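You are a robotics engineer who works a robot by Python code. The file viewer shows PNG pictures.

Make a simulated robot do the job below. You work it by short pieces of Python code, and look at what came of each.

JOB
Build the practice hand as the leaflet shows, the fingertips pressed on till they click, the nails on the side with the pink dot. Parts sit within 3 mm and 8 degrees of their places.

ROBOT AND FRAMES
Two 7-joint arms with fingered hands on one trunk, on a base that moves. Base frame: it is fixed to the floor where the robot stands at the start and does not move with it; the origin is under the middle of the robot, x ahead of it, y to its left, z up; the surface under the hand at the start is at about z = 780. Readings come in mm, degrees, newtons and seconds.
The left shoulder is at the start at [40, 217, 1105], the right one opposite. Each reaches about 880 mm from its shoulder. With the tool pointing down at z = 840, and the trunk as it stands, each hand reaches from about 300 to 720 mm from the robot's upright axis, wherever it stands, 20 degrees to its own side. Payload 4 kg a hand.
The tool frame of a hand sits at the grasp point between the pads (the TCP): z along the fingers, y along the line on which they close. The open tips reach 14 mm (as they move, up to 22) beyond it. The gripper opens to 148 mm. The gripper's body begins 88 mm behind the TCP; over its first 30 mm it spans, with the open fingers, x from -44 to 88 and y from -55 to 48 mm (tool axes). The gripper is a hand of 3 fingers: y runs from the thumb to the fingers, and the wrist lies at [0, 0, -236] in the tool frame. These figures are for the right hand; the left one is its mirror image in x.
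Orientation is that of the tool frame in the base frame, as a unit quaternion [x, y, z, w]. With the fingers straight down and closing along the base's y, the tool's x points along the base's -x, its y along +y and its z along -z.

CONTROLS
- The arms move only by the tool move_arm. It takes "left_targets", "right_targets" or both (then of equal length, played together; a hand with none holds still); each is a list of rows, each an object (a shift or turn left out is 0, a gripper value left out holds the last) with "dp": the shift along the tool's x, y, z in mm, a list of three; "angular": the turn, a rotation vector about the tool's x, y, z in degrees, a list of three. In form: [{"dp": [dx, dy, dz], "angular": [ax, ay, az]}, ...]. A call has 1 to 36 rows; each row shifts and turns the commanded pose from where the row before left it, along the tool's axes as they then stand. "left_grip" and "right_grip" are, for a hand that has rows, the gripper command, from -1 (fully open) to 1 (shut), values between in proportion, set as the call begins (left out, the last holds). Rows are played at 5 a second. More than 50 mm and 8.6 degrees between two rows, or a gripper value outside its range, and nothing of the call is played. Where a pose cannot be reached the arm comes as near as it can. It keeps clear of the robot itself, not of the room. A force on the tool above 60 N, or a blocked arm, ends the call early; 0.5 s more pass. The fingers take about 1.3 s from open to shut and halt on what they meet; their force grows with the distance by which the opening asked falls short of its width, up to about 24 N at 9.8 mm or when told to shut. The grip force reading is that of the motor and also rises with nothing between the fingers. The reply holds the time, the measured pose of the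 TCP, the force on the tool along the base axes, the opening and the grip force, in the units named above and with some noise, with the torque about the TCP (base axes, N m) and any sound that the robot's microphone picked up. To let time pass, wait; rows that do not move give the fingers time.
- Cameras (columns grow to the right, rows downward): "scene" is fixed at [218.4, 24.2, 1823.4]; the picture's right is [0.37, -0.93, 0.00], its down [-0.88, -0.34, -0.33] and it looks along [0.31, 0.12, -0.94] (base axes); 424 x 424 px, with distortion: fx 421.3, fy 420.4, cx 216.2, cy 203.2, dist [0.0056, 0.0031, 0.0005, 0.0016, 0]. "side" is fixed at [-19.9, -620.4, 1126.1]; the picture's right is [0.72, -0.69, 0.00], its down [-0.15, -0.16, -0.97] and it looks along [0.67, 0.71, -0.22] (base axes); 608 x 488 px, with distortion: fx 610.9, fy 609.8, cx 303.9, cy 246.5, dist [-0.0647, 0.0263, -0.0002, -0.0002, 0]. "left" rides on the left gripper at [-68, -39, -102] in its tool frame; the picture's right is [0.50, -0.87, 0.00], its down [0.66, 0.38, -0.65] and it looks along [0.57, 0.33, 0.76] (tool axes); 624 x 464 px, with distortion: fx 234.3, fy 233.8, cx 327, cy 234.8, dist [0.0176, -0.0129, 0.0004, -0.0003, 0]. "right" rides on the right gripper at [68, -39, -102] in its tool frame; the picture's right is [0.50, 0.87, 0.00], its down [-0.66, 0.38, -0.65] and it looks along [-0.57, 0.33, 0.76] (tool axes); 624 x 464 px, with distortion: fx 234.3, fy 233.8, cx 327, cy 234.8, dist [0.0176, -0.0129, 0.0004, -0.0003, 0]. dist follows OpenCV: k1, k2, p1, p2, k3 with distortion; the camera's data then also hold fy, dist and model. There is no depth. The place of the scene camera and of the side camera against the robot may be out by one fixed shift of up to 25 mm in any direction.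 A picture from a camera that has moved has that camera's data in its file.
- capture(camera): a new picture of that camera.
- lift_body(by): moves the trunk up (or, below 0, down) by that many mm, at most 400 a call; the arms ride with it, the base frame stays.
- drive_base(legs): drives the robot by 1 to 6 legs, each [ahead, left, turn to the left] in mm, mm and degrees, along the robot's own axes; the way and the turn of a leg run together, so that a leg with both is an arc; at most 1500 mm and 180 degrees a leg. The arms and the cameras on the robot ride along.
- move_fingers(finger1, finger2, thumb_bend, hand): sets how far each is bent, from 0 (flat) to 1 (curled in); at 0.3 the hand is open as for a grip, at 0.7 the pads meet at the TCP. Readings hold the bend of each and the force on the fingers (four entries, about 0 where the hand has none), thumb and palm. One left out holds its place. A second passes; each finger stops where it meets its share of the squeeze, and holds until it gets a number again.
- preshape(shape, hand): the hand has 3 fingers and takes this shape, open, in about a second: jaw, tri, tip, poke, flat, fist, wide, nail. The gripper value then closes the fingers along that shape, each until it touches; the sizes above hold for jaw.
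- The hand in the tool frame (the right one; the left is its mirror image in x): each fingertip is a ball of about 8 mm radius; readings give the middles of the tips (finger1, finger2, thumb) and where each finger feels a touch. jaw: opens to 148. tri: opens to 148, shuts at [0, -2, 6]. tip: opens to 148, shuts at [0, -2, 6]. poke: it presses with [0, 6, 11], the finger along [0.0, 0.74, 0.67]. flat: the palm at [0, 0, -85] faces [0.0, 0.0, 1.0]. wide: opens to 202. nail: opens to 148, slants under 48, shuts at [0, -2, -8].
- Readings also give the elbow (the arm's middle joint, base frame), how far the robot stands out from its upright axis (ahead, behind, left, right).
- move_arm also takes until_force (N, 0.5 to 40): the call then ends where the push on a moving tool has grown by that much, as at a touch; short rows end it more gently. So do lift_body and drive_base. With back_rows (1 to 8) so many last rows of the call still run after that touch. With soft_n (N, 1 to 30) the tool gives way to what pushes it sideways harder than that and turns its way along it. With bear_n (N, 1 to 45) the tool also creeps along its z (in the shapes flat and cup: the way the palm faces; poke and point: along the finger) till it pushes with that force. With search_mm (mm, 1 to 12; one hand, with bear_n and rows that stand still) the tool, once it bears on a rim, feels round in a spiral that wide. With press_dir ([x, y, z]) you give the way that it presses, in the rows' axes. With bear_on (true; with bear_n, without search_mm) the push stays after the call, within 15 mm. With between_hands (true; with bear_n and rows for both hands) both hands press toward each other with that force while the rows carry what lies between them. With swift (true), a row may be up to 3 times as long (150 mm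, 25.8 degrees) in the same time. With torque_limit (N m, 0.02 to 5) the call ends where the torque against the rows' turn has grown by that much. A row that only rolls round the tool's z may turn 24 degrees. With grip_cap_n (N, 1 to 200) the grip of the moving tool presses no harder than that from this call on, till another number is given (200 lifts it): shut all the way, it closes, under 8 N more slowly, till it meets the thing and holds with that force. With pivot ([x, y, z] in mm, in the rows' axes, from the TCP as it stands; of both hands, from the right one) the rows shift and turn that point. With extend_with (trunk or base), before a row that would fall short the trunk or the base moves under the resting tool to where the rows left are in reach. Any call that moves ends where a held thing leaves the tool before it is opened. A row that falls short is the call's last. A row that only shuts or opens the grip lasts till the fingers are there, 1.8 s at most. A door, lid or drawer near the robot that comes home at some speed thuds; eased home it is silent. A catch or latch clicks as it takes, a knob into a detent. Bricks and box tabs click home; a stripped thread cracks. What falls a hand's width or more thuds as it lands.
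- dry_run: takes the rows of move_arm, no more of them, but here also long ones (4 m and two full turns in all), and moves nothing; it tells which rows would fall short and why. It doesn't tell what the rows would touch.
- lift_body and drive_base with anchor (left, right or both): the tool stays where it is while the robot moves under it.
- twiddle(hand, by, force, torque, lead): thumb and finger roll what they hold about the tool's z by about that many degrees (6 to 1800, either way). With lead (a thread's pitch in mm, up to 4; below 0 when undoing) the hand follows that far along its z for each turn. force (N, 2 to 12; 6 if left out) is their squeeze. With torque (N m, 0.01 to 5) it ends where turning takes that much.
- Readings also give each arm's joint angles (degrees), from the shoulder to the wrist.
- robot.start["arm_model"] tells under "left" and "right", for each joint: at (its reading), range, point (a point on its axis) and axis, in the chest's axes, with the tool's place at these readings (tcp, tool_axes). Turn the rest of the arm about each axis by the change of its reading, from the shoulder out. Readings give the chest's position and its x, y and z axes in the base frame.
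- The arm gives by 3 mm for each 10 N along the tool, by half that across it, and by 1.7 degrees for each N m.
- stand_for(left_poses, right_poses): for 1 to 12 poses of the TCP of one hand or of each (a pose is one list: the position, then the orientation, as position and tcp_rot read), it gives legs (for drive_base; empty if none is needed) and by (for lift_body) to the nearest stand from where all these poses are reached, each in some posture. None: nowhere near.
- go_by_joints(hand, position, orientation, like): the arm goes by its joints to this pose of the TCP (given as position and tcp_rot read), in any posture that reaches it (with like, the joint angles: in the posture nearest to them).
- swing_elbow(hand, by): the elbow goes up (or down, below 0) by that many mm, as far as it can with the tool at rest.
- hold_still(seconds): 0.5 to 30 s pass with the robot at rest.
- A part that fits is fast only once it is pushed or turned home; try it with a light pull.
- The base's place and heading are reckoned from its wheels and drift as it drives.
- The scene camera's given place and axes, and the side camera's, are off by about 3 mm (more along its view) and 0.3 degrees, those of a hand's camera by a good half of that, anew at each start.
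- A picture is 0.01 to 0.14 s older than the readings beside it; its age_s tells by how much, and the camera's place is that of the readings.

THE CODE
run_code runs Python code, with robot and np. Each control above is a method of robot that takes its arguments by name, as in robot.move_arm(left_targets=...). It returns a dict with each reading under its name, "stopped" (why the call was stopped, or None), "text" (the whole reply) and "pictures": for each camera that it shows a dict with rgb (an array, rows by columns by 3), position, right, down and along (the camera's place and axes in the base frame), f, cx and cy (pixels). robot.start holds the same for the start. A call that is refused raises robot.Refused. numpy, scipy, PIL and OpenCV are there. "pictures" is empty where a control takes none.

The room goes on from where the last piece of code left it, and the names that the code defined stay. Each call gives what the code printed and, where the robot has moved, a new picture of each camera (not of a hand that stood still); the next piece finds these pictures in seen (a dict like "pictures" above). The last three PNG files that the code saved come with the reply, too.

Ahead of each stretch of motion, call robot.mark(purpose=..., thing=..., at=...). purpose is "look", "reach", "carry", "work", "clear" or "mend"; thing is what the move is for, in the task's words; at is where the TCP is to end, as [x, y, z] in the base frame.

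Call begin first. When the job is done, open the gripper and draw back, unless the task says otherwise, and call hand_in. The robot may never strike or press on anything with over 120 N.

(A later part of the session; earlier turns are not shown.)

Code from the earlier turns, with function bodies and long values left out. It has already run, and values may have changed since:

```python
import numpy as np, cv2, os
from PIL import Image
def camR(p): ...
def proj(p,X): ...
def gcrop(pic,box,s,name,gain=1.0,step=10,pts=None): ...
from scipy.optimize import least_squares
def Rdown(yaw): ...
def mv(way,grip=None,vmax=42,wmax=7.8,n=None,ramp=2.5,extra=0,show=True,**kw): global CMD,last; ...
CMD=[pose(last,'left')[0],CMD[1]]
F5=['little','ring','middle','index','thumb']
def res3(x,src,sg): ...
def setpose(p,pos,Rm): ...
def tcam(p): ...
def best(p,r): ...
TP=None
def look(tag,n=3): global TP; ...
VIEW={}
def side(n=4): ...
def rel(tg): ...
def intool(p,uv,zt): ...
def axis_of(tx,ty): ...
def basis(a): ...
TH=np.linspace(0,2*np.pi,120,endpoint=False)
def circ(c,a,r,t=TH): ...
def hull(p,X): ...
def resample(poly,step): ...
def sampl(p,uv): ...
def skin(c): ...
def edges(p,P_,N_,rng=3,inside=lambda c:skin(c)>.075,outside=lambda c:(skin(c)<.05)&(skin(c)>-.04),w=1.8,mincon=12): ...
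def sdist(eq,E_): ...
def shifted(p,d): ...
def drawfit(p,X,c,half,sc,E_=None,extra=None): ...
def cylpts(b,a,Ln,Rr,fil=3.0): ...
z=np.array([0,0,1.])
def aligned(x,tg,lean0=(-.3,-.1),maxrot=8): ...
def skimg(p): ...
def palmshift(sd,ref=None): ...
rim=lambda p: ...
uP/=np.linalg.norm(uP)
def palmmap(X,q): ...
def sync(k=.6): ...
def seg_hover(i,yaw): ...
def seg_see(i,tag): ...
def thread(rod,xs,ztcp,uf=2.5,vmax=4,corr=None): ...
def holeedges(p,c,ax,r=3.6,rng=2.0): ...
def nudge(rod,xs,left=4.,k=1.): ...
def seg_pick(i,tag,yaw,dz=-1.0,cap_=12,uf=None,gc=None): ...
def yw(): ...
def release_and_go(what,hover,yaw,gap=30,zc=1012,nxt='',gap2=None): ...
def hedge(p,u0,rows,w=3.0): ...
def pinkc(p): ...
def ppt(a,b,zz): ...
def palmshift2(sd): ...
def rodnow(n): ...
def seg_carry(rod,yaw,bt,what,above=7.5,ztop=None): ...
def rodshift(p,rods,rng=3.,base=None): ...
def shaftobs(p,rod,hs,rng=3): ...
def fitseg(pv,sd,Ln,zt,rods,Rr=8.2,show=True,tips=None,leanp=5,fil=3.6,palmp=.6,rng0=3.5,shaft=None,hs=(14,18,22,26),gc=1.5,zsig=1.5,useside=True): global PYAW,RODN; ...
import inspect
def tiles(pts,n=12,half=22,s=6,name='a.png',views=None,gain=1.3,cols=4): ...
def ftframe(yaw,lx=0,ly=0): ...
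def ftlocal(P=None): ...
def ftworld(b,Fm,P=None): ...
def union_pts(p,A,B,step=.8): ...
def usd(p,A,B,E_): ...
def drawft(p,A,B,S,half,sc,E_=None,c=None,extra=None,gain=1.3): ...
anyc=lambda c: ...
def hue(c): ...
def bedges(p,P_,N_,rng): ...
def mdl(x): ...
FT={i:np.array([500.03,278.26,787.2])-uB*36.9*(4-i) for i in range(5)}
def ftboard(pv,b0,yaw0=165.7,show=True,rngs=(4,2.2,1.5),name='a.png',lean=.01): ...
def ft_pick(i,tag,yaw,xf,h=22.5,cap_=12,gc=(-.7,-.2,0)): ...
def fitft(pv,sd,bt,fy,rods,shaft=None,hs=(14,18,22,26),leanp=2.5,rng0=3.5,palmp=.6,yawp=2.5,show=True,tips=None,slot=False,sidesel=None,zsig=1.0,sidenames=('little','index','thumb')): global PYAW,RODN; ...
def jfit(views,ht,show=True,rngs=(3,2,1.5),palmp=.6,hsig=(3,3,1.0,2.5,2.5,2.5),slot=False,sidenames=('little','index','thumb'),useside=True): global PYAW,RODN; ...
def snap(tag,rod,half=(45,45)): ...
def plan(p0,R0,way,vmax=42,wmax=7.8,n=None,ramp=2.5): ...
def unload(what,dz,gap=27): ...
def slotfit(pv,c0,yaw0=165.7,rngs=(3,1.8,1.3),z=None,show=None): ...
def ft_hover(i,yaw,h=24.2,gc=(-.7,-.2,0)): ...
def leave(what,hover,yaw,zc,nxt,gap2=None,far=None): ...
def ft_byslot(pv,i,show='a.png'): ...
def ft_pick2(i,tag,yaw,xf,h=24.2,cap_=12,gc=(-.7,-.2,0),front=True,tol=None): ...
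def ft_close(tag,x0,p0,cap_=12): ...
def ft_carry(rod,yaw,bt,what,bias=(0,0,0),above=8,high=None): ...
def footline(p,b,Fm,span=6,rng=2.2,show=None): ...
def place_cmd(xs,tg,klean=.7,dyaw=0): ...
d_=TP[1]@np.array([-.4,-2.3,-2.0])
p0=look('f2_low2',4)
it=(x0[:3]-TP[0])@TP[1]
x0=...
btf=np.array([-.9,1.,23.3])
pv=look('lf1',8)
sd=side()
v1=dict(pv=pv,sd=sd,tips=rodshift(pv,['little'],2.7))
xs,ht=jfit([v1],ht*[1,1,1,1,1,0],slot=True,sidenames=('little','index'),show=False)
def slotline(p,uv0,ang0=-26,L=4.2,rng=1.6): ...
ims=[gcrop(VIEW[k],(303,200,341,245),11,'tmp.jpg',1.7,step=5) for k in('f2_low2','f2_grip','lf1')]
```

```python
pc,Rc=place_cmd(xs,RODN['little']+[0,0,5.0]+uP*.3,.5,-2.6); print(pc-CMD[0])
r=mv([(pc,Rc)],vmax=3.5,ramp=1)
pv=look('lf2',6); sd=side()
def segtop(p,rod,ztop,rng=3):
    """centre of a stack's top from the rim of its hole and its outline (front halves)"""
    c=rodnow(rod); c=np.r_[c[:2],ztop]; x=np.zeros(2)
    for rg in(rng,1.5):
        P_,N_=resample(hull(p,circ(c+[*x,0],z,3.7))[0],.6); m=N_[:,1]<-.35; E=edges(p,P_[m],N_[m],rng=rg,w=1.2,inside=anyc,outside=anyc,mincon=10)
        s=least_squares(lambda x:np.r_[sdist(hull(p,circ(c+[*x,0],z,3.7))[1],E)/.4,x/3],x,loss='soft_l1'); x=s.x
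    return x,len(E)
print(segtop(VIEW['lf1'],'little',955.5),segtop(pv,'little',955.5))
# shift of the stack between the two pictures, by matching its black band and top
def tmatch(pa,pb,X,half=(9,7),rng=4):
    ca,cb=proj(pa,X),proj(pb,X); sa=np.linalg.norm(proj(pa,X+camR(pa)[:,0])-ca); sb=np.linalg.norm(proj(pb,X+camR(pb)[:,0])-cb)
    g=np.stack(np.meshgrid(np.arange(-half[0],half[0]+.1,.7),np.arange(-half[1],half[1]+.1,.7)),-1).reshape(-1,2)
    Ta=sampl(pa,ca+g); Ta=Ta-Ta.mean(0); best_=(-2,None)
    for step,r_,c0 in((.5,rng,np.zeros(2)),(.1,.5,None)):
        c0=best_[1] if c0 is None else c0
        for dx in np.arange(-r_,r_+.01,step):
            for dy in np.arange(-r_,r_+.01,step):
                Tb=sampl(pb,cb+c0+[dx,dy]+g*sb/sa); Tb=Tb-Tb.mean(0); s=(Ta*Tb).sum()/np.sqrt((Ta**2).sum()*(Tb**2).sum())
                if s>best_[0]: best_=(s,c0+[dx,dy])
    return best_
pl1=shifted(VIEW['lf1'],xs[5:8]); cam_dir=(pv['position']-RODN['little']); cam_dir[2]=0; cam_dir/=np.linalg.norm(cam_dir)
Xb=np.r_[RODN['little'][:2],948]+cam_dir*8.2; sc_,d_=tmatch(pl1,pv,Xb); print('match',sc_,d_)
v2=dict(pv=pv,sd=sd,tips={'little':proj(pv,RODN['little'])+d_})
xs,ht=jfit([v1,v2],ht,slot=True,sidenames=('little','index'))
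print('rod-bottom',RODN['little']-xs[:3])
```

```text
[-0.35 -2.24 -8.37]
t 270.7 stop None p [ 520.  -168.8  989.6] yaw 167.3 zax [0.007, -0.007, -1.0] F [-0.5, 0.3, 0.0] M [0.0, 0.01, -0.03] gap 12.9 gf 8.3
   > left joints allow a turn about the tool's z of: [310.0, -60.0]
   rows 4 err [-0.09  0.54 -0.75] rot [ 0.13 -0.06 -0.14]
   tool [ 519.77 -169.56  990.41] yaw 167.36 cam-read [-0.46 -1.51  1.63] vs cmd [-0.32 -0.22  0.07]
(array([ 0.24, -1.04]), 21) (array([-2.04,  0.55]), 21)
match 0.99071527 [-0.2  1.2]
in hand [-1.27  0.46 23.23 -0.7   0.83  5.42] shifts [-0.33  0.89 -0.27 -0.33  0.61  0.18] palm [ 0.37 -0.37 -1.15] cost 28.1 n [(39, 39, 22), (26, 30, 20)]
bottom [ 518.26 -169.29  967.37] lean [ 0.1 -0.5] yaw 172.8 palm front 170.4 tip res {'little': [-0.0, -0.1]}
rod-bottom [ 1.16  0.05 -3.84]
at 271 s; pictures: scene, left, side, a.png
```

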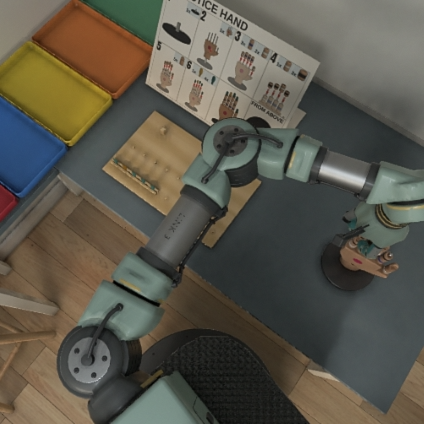

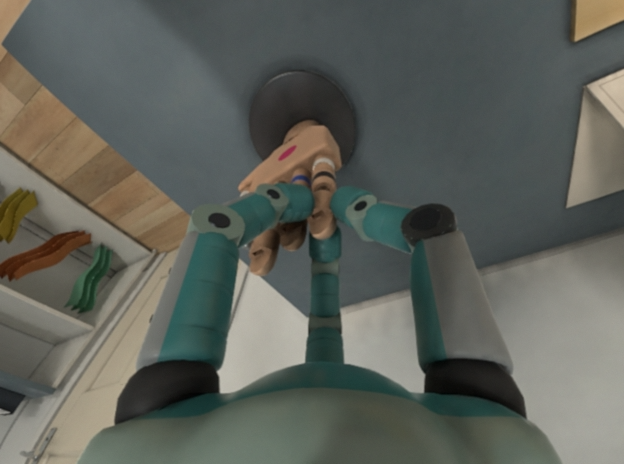

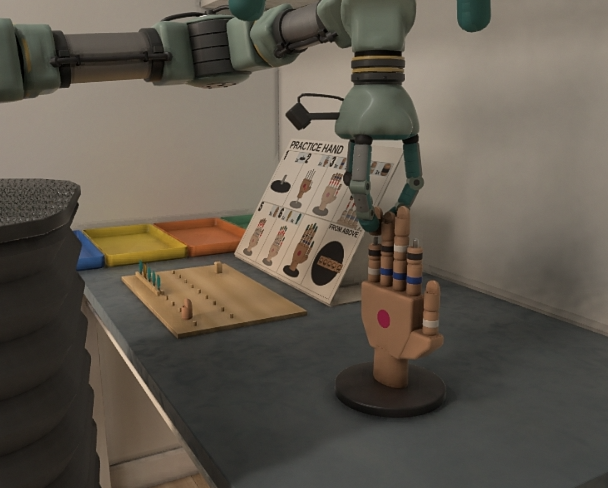

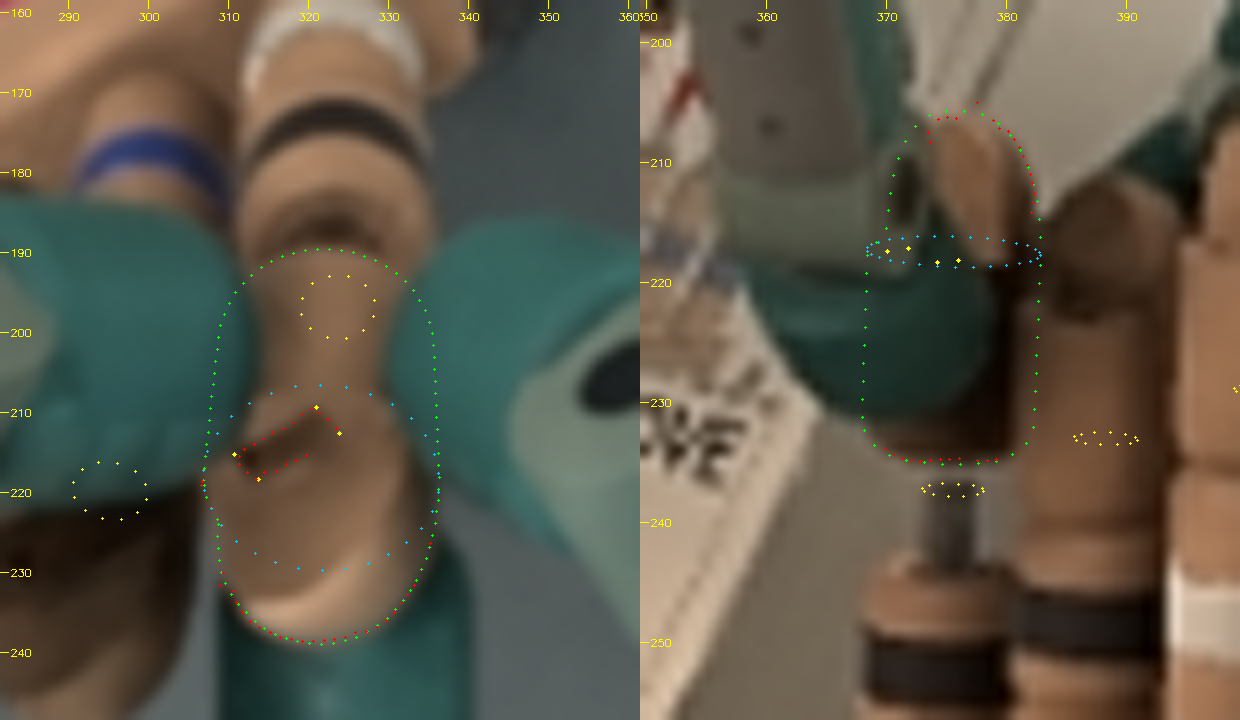

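```python
s_=CMD[0]+[.85,.1,0]
r=mv([(s_+[0,0,-1.6],CMD[1]),(s_+[0,0,-10],CMD[1])],vmax=2,ramp=2,until_force=3.5)
pv,sd=snap('lf3','little')
```

```text
t 272.7 stop stopped in row 8 (left hand): the force on the tool changed by as much as was asked; the commanded pose now lies on the row's line, as far along as the tool got p [ 522.7 -168.8  983.9] yaw 167.4 zax [0.007, -0.009, -1.0] F [0.1, 0.1, -0.7] M [0.03, 0.01, 0.01] gap 13.3 gf 12.0
   > left joints allow a turn about the tool's z of: [310.0, -60.0]
   > stopped in row 8 (left hand): the force on the tool changed by as much as was asked; the commanded pose now lies on the row's line, as far along as the tool got
   rows 8 err [1.76 0.44 3.55] rot [ 0.02 -0.05 -0.03]
   tool [ 522.   -168.66  983.97] yaw 167.43 cam-read [-1.4   0.28  0.14] vs cmd [-0.7   0.14  0.07]
palm [ 0.25 -1.42  0.14  2.21]
at 273 s; pictures: scene, left, side, a.png
```

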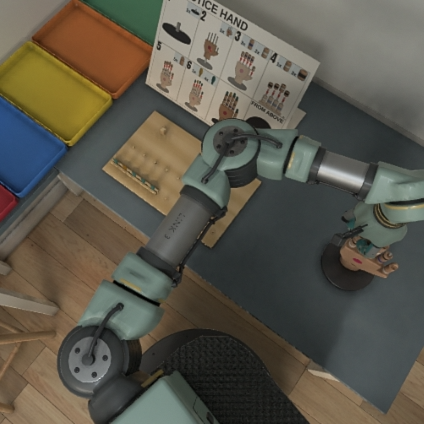

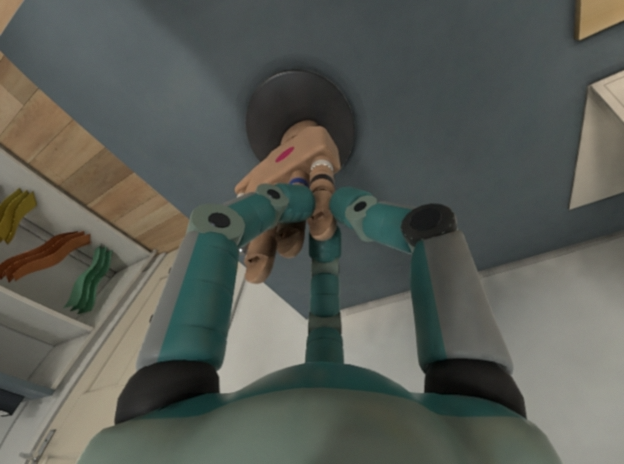

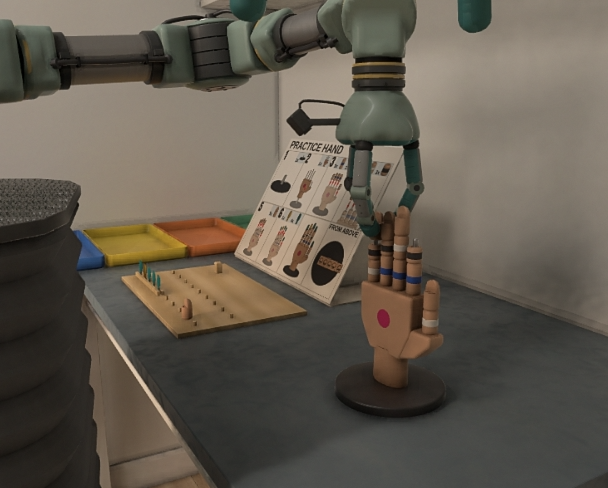

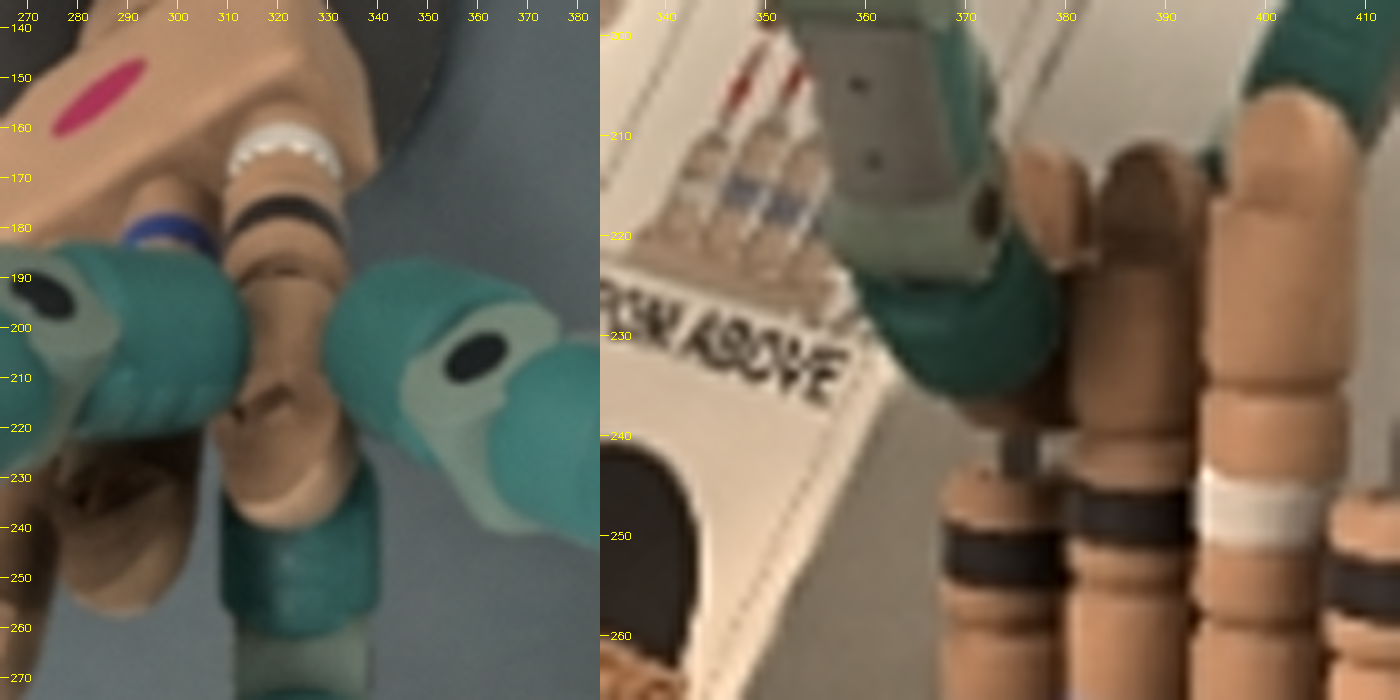

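```python
robot.mark(purpose='work',thing='press the little fingertip until it clicks',at=[521.5,-168.7,977.])
r=mv([(CMD[0]+[-.4,0,-13],CMD[1])],vmax=1.5,ramp=1,until_force=17,extra=1)
print(r.get('heard'), r['left_finger forces'], r['left_touch'])
pv,sd=snap('lf4','little')
```

```text
t 275.1 stop None p [ 520.2 -166.9  976. ] yaw 167.5 zax [0.011, -0.011, -1.0] F [0.6, 0.5, 8.6] M [0.01, -0.02, 0.0] gap 13.7 gf 11.8
   > left joints allow a turn about the tool's z of: [310.0, -60.0]
   > heard: snap
   rows 11 err [-2.1  1.9  5.1] rot [-0.12 -0.27  0.08]
snap [12.1, 13.2, 0.1, 0.1, 11.3, 0.1] [[-7.9, 5.7, 5.2], [7.3, 4.3, 5.9], [0.3, -6.9, 5.3]]
   tool [ 520.31 -168.05  976.2 ] yaw 167.57 cam-read [ 0.23 -2.3   0.4 ] vs cmd [-1.99  0.75  5.3 ]
palm [-0.12 -1.31  0.15  1.5 ]
at 275 s; pictures: scene, left, side, a.png
```

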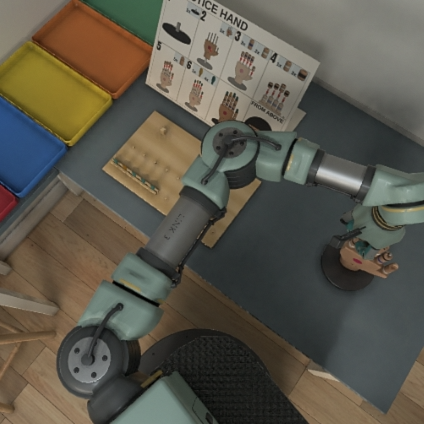

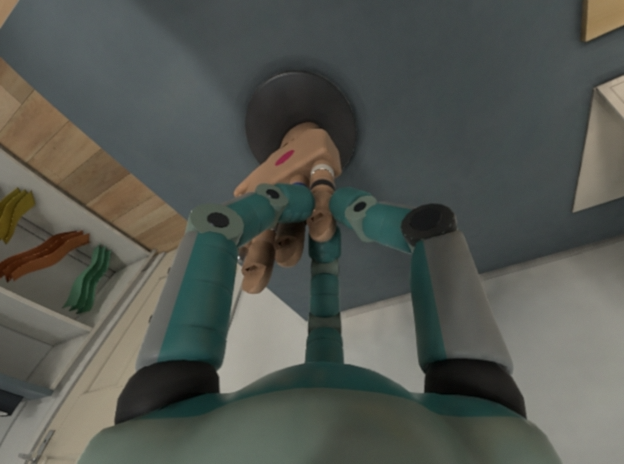

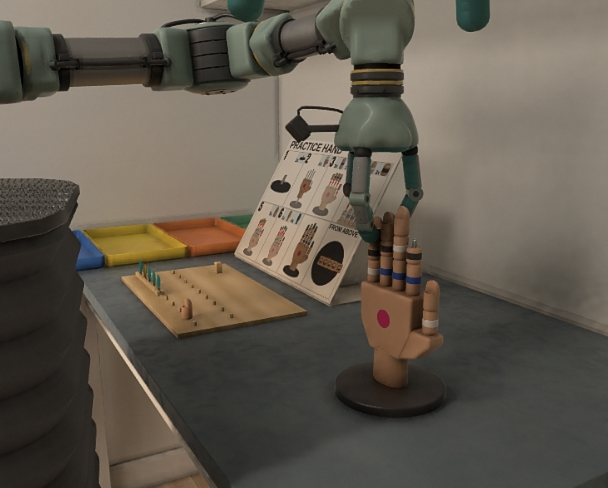

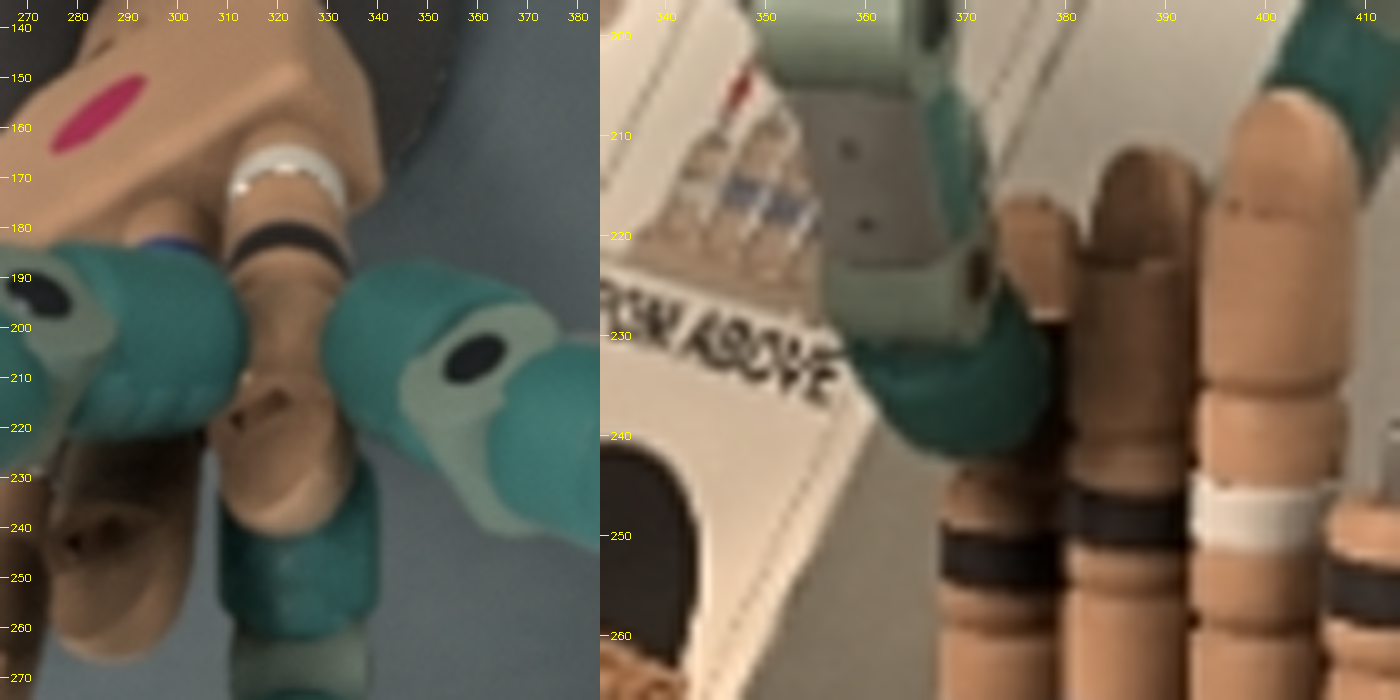

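```python
unload('fingertip on the little finger',6.8,gap=26)
pv,sd=snap('lf5','little'); print(slotline(pv,np.array([316.3,214.])))
r=leave('',ft_hover(1,-14.5,gc=(-.4,.8,0)),-14.5,1027,'fingertip for the index finger')
pv=look('f1_hover',6)
def ftboard(pv,b0,yaw0=165.7,show=True,rngs=(4,2.2,1.5),name='b.png'):
    x=np.r_[b0[:2]]; Fm=ftframe(yaw0)
    for rng in rngs:
        A,B,S=ftworld(np.r_[x,b0[2]],Fm); P_,N_=union_pts(pv,A,B,.8); E=bedges(pv,P_,N_,rng)
        def f(x):
            A,B,S=ftworld(np.r_[x,b0[2]],Fm); return np.r_[usd(pv,A,B,E)/.6,(x-b0[:2])/2]
        s=least_squares(f,x,loss='soft_l1',max_nfev=25); x=s.x
    b=np.r_[x,b0[2]]; print('ft',b,'d',b-b0,'n',len(E),'cost %.1f'%s.cost); A,B,S=ftworld(b,Fm)
    if show: Image.fromarray(drawft(pv,A,B,S,(45,45),7,E)).save(name)
    return np.r_[b,yaw0]
xf=ftboard(pv,FT[1])
```

```text
t 276.4 stop None p [ 520.8 -168.6  977.5] yaw 167.5 zax [0.007, -0.011, -1.0] F [-0.4, 0.1, 0.5] M [0.02, 0.0, 0.03] gap 13.7 gf 8.7
   > left joints allow a turn about the tool's z of: [310.0, -60.0]
   rows 4 err [-1.5  0.2 -0.2] rot [-0.1  -0.04  0.08]
t 277.6 stop None p [ 521.2 -168.1  978. ] yaw 167.4 zax [0.007, -0.011, -1.0] F [0.6, 0.7, 0.0] M [-0.01, 0.0, -0.03] gap 26.1 gf 0.1
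   > left joints allow a turn about the tool's z of: [310.0, -60.0]
   tips [[-18.7, 11.1, 6.8], [18.9, 11.3, 5.6], [0.2, -20.0, 6.2]] ff [0.1, 0.0, 0.0, 0.1, 0.0, 0.1]
   tool [ 520.81 -167.46  978.16] yaw 167.51 cam-read [-0.78  1.28  0.31] vs cmd [-1.49  1.34  0.46]
palm [ 0.1  -1.18  0.09  1.47]
(np.float64(-27.9), np.float64(-2.5), 29)
t 284.3 stop None p [471.4 169.1 844.2] yaw -14.5 zax [0.006, 0.003, -1.0] F [0.1, 0.0, -0.3] M [-0.01, 0.05, 0.01] gap 25.8 gf 0.2
   > left joints allow a turn about the tool's z of: [130.0, -230.0]
   rows 27 err [-0.33 -1.31  1.8 ] rot [ 0.18 -0.37  0.02]
   tool [470.58 170.01 844.4 ] yaw -14.41 cam-read [-1.63  1.82  0.4 ] vs cmd [-1.14 -0.4   2.  ]
ft [472.33 170.94 787.2 ] d [ 0.02 -0.15  0.  ] n 45 cost 16.8
at 284 s; pictures: scene, left, side, a.png, b.png
```

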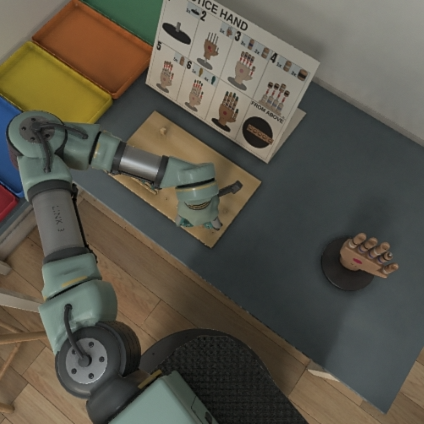

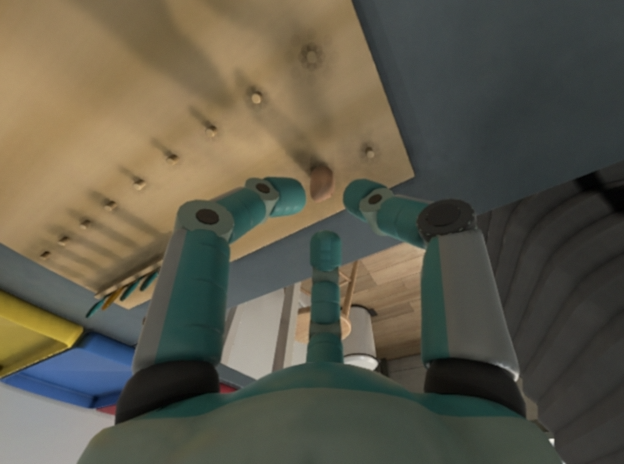

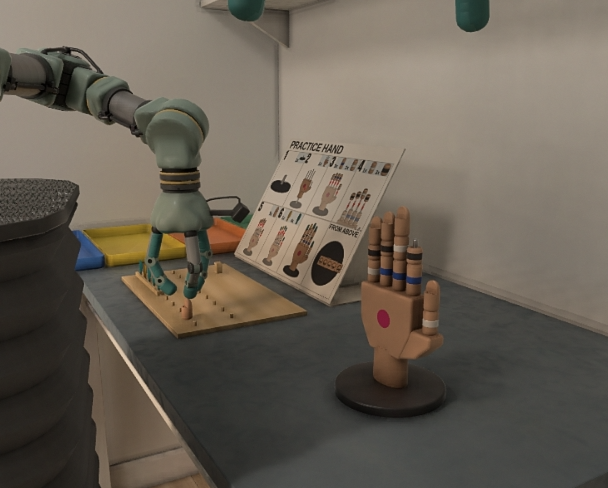

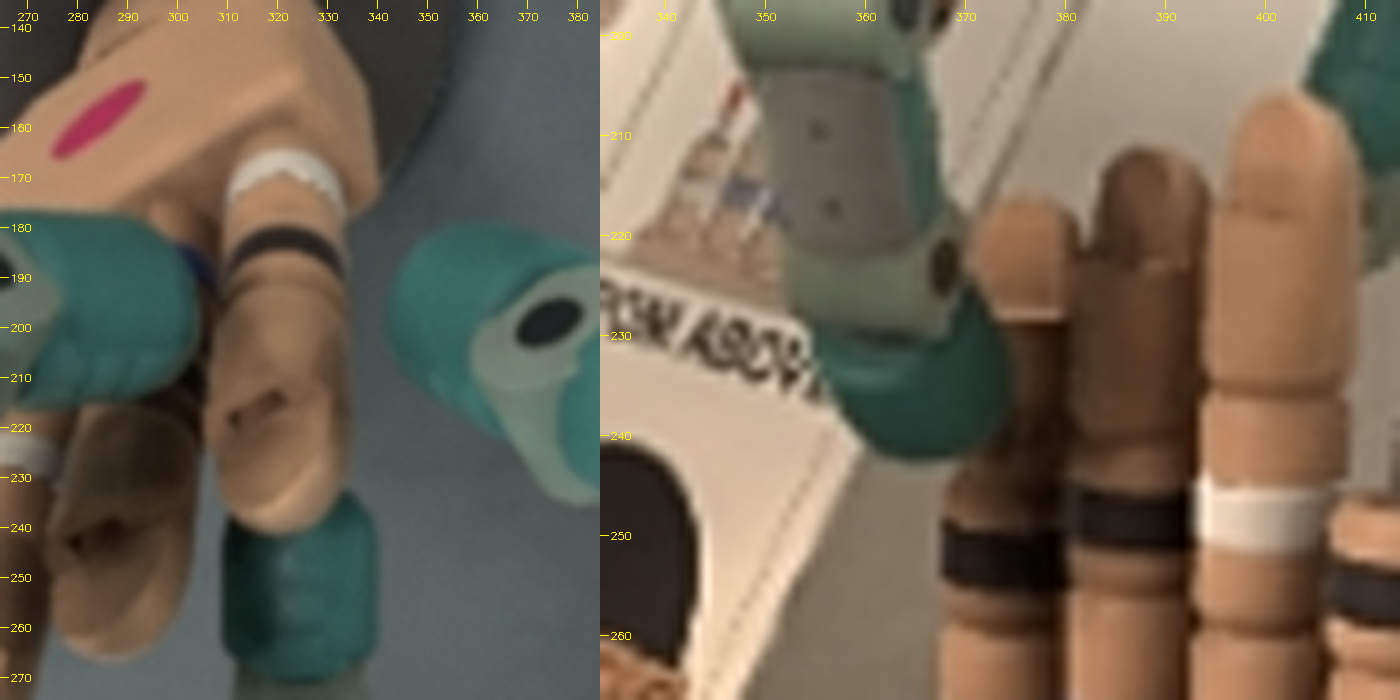

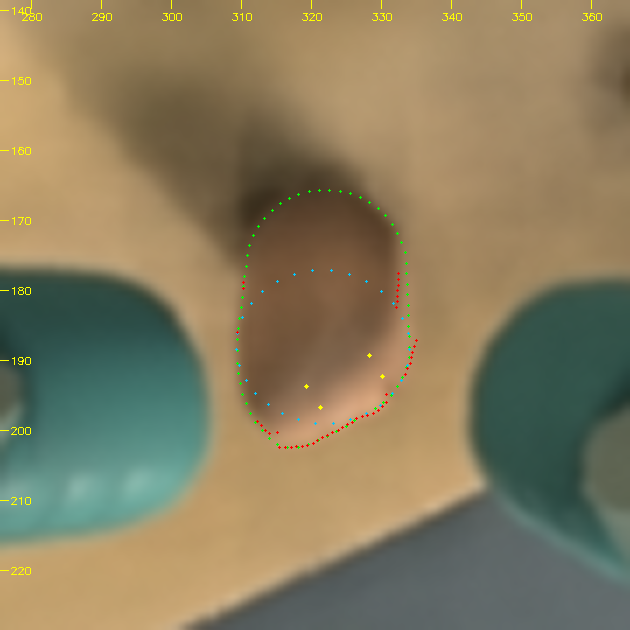

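```python
def rel(tg,k=.55): return np.array(tg)+k*(CMD[0]-TP[0])
x0,ok=ft_pick2(1,'f1',-14.5,xf,h=24.2,gc=(-.4,.8,0),tol=-.8,front=False); print(ok)
```

```text
t 286.5 stop None p [471.3 170.5 808.9] yaw -14.5 zax [0.006, 0.003, -1.0] F [0.5, -1.8, -0.1] M [-0.01, 0.0, 0.0] gap 25.8 gf 0.0
   > left joints allow a turn about the tool's z of: [130.0, -220.0]
   rows 9 err [-1.07 -0.03 -1.4 ] rot [ 0.18 -0.37  0.02]
   tool [471.24 171.01 809.82] yaw -14.47 cam-read [-0.12  1.03  1.85] vs cmd [-1.13  0.49 -0.48]
ft [472.98 168.35 787.2 ] d [ 0.65 -2.63  0.  ] n 19 cost 2.0
in tool [-2.22 -2.24 22.63]
False
at 286 s; pictures: scene, left, side, a.png
```

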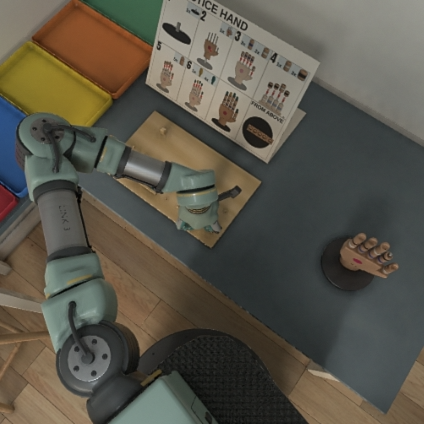

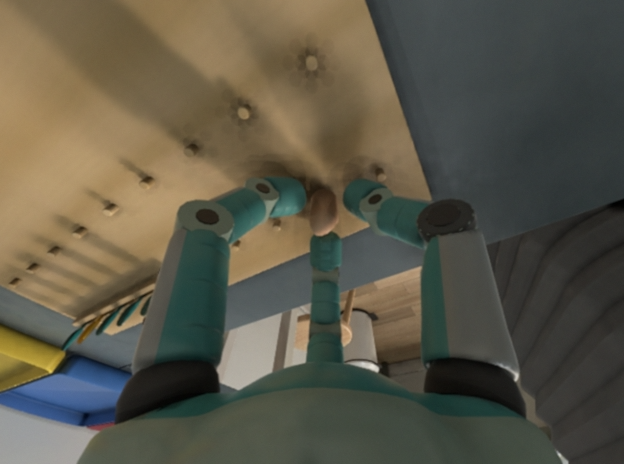

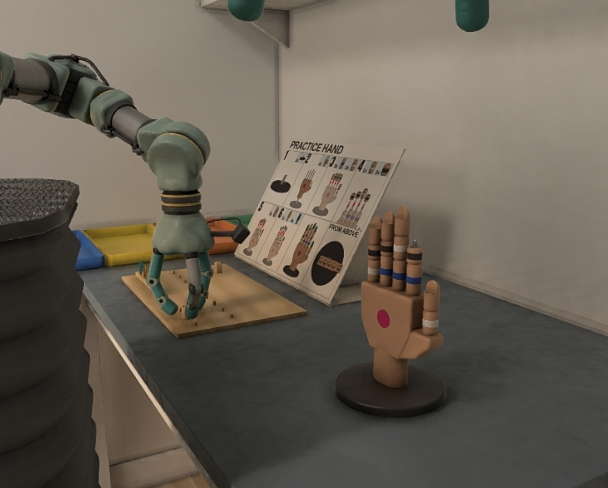

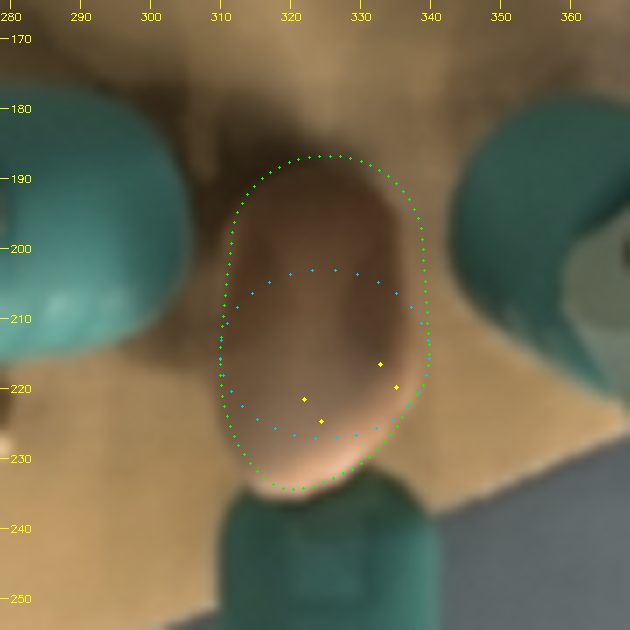

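```python
d_=TP[1]@np.array([-.7,-1.4,-1.0])
r=mv([(CMD[0]+d_,CMD[1])],vmax=3,ramp=1)
p0=look('f1_low2',4); x0=np.r_[FT[1],165.7]; it=(x0[:3]-TP[0])@TP[1]; print('in tool',it)
x0=ft_close('f1',x0,p0)
```

```text
t 287.1 stop None p [472.  168.3 811.9] yaw -14.5 zax [0.006, 0.003, -1.0] F [0.3, -0.6, -0.2] M [0.03, -0.01, 0.01] gap 25.8 gf 0.1
   > left joints allow a turn about the tool's z of: [130.0, -220.0]
   rows 2 err [-0.69 -0.7   0.6 ] rot [ 0.18 -0.37  0.02]
   tool [472.16 169.73 812.24] yaw -14.50 cam-read [0.32 2.86 0.68] vs cmd [-0.53  0.74  0.94]
in tool [ 0.35  1.28 25.04]
t 288.3 stop None p [472.1 168.3 811.9] yaw -14.5 zax [0.006, 0.003, -1.0] F [1.1, -0.1, -0.5] M [0.0, 0.01, 0.0] gap 12.4 gf 12.0
   > left joints allow a turn about the tool's z of: [130.0, -220.0]
   tips [[-12.0, 6.4, 6.1], [12.7, 7.3, 5.6], [-0.8, -12.0, 4.9]] ff [11.1, 10.4, 0.1, 0.1, 10.2, 0.0]
   tool [472.29 169.72 812.24] yaw -14.48 cam-read [0.38 2.84 0.68] vs cmd [-0.4   0.72  0.94]
at 288 s; pictures: scene, left, side, a.png
```

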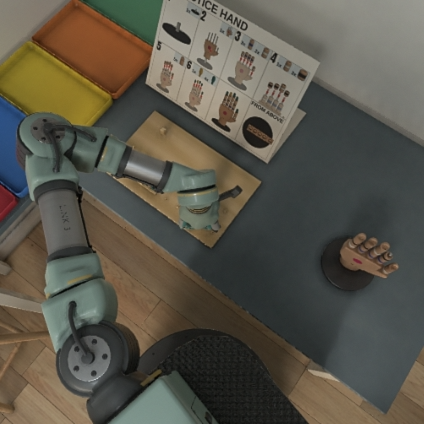

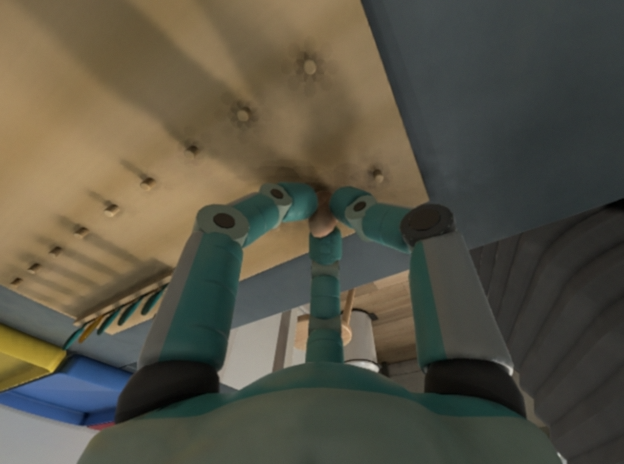

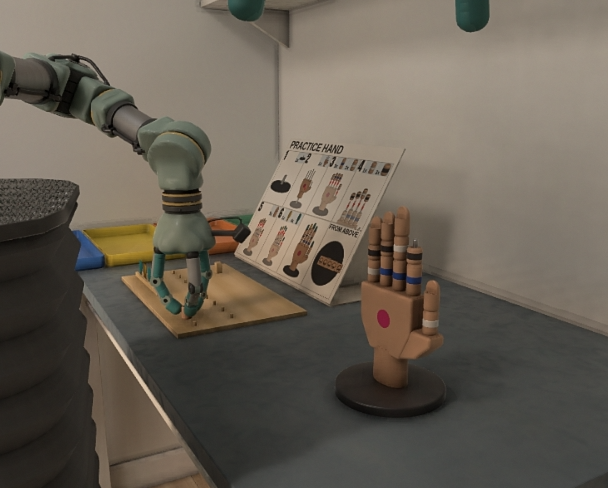

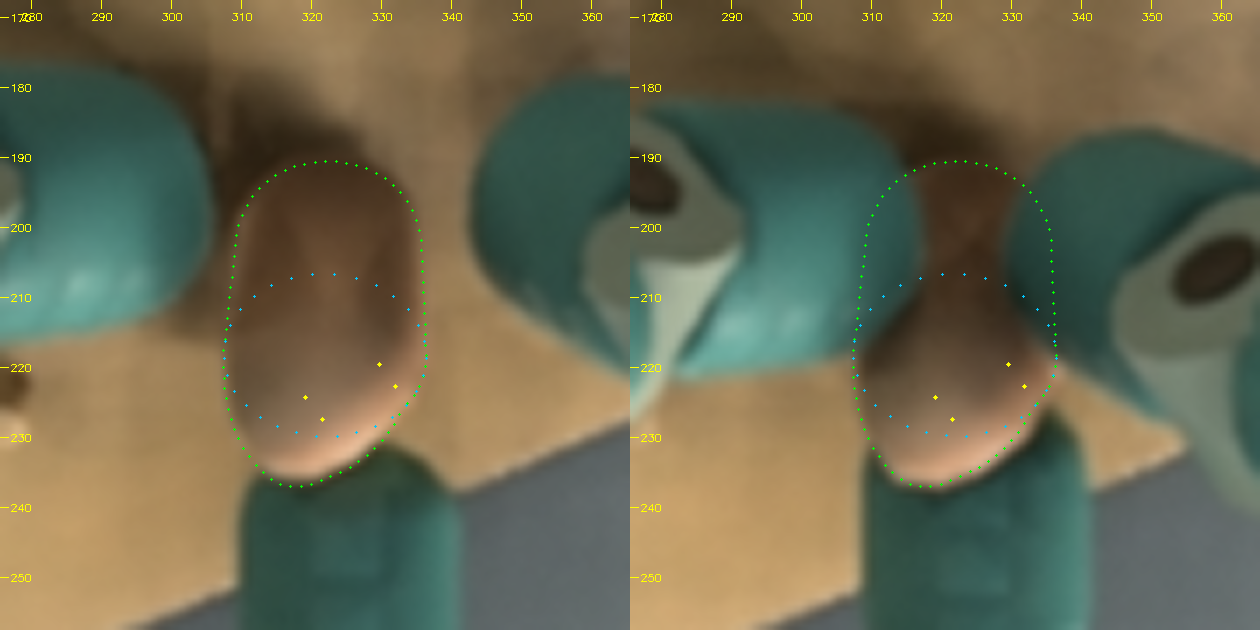

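```python
def carry_over(h_,yaw,what,high,side_=-1,lift=34,Rm=None):
    sync(1.0); robot.mark(purpose='carry',thing=what,at=[float(v) for v in h_])
    s_=CMD[0].copy(); y0=yw(); dr=h_-s_; dr[2]=0; dr/=np.linalg.norm(dr); Rm=Rdown(yaw) if Rm is None else Rm
    way=[(s_+[0,0,lift],y0),(s_+dr*55+[0,0,135],y0+(yaw-y0)*.25),(np.r_[(h_-dr*125)[:2],high+2],y0+(yaw-y0)*.9),(np.r_[(h_+uP*side_*8)[:2],high-4],Rm),(h_+uP*side_*5+[0,0,16],Rm),(h_,Rm)]
    return mv(way,vmax=42,ramp=4)
btf=np.array([.3,1.2,23.8])
h_=rodnow('index')+[0,0,11]-Rdown(-11)@btf-uP*2.5
r=carry_over(h_,-11,'fingertip on the index finger',1054)
pv=look('if1',8); sd=side()
gcrop(pv,(250,140,400,290),6,'b.png',1.5,pts=np.vstack([proj(pv,circ(rodnow(n),z,3.0,TH[::10])) for n in F5]))
v1=dict(pv=pv,sd=sd,tips={})
xs,ht=jfit([v1],[.3,1.2,23.8,0,0,180.2],slot=False,rngs=(3.5,2,1.5),sidenames=('little','index'))
print('rod-bottom',RODN['index']-xs[:3])
```

```text
t 293.2 stop None p [ 504.4 -239.7 1007.5] yaw -10.8 zax [0.002, 0.002, -1.0] F [0.1, -0.2, -0.1] M [0.03, 0.01, 0.04] gap 13.7 gf 8.0
   > left joints allow a turn about the tool's z of: [120.0, -240.0]
   rows 18 err [-2.97 -2.15  0.74] rot [ 0.1  -0.12  0.22]
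   tool [ 503.84 -238.5  1007.53] yaw -10.82 cam-read [-1.13  2.4   0.05] vs cmd [-3.53 -0.95  0.77]
in hand [ -0.15   2.94  24.44  -0.57  -3.72 174.31] shifts [0.18 0.26 0.34] palm [ 0.11 -0.14 -1.24] cost 19.4 n [(73, 49, 0)]
bottom [ 504.78 -235.34  983.43] lean [-1.39 -3.63] yaw 163.5 palm front 170.3 tip res {}
rod-bottom [  3.     1.36 -11.47]
at 293 s; pictures: scene, left, side, b.png, a.png
```

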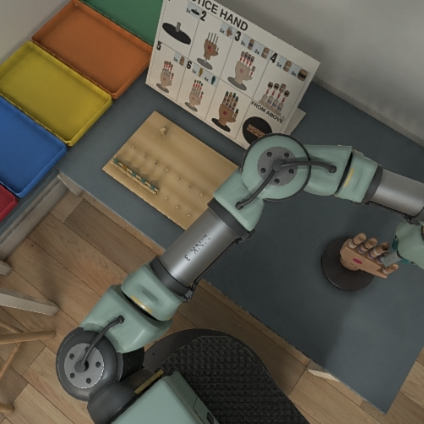

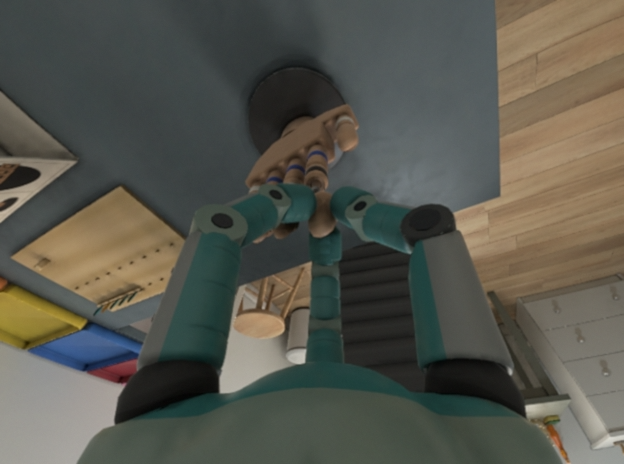

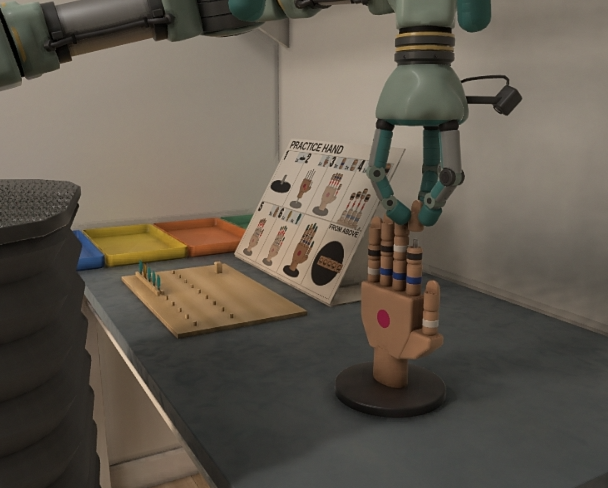

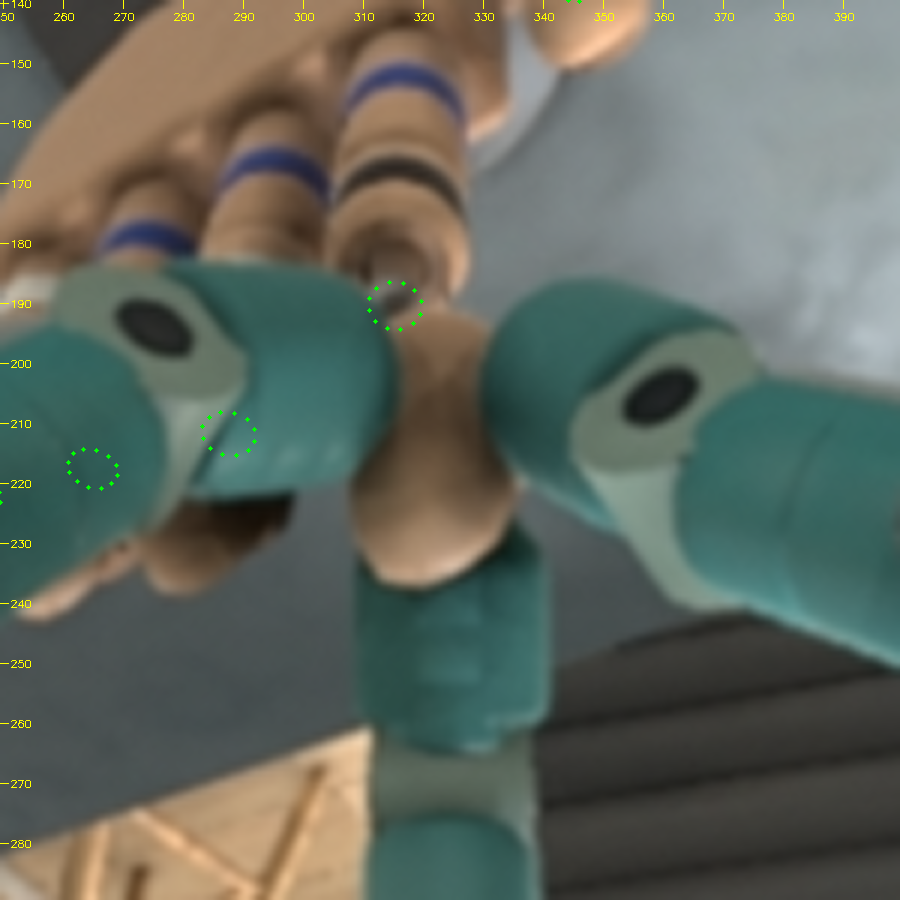

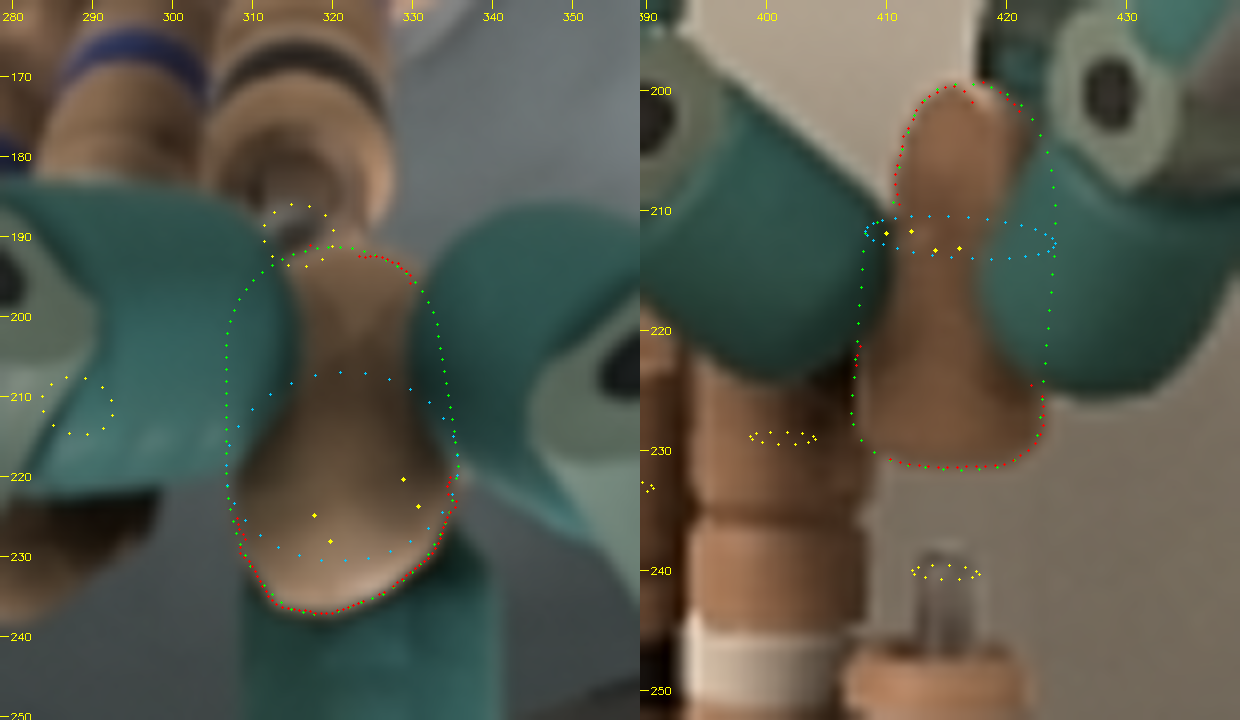

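```python
src=inspect.getsource(jfit)
src=src.replace("                for nm,uv in v['tips'].items(): r+=","                if 'padu' in v: r+=[(proj(pl,b+Fm[:,2]*(x[2]-6.3))[0]-v['padu'])/.15]*3\n                for nm,uv in v['tips'].items(): r+=")
exec(src); jfit_src=src
def padmid(p,rows=range(196,209)):
    im=p['frgb']; g=(im[...,0]-im[...,1]); L=[];R=[]
    for v in rows:
        a=g[v,305:342]; pos=np.where(a>0)[0]; pos=pos[(pos>4)&(pos<32)]
        if len(pos)<5: continue
        i,j=pos[0],pos[-1]; th=(a[i+2]+a[i-3])/2; k=[q for q in range(i-3,i+3) if a[q]<th<=a[q+1]]; th2=(a[j-2]+a[j+3])/2; k2=[q for q in range(j-3,j+3) if a[q]>=th2>a[q+1]]
        if k and k2: L.append(305+k[0]+(th-a[k[0]])/(a[k[0]+1]-a[k[0]])); R.append(305+k2[0]+(a[k2[0]]-th2)/(a[k2[0]]-a[k2[0]+1]))
    return (max(L)+min(R))/2,max(L),min(R)
for k in('tf1','mf1','rf1','lf1','if1'): print(k,np.round(padmid(VIEW[k]),1))
v1['padu']=padmid(pv)[0]; v1['tips']={'index':np.array([315.3,189.3])}
P_=np.c_[np.arange(319,330,.7),np.full(16,192.)]; P_[:,1]+=np.maximum(P_[:,0]-323,0)**2*.06
v1['ELx']=edges(pv,P_,np.tile([0,-1.],(len(P_),1)),rng=2,w=1.2,inside=anyc,outside=anyc,mincon=6); print(v1['ELx'].round(1).tolist())
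xs,ht=jfit([v1],[.3,1.2,24.3,0,0,180.2],slot=False,sidenames=('little','index'),hsig=(3,3,1,2.5,2.5,4))
print('rod-bottom',RODN['index']-xs[:3])
ims=[gcrop(VIEW[k],(303,205,341,243),8,'tmp.jpg',1.7,step=5) for k in('f0_low','tf1','f1_low2','f1_grip','if1')]
Image.fromarray(np.hstack(ims)).save('b.png')
```

```text
tf1 [323.2 315.5 330.8]
mf1 [324.5 317.5 331.4]
rf1 [322.2 316.5 327.9]
lf1 [321.9 314.1 329.6]
if1 [322.8 316.3 329.2]
[[319.0, 190.4], [319.7, 190.1], [320.4, 192.4], [321.1, 192.3], [321.8, 192.0], [322.5, 191.9], [323.2, 191.9], [323.9, 192.3], [324.6, 192.6], [325.3, 192.7], [326.0, 192.7], [326.7, 192.8], [327.4, 192.8], [328.1, 193.4], [328.8, 194.4], [329.5, 194.7]]
in hand [  1.41   1.28  24.01   2.9   -0.62 175.16] shifts [-0.25  0.15  0.11] palm [ 0.17 -0.22 -1.09] cost 23.8 n [(82, 49, 0)]
bottom [ 502.5  -236.8   983.63] lean [ 2.6  -1.24] yaw 164.4 palm front 170.5 tip res {'index': [-0.0, 0.3]}
rod-bottom [  5.42   2.71 -11.68]
at 293 s; pictures: a.png, b.png
```

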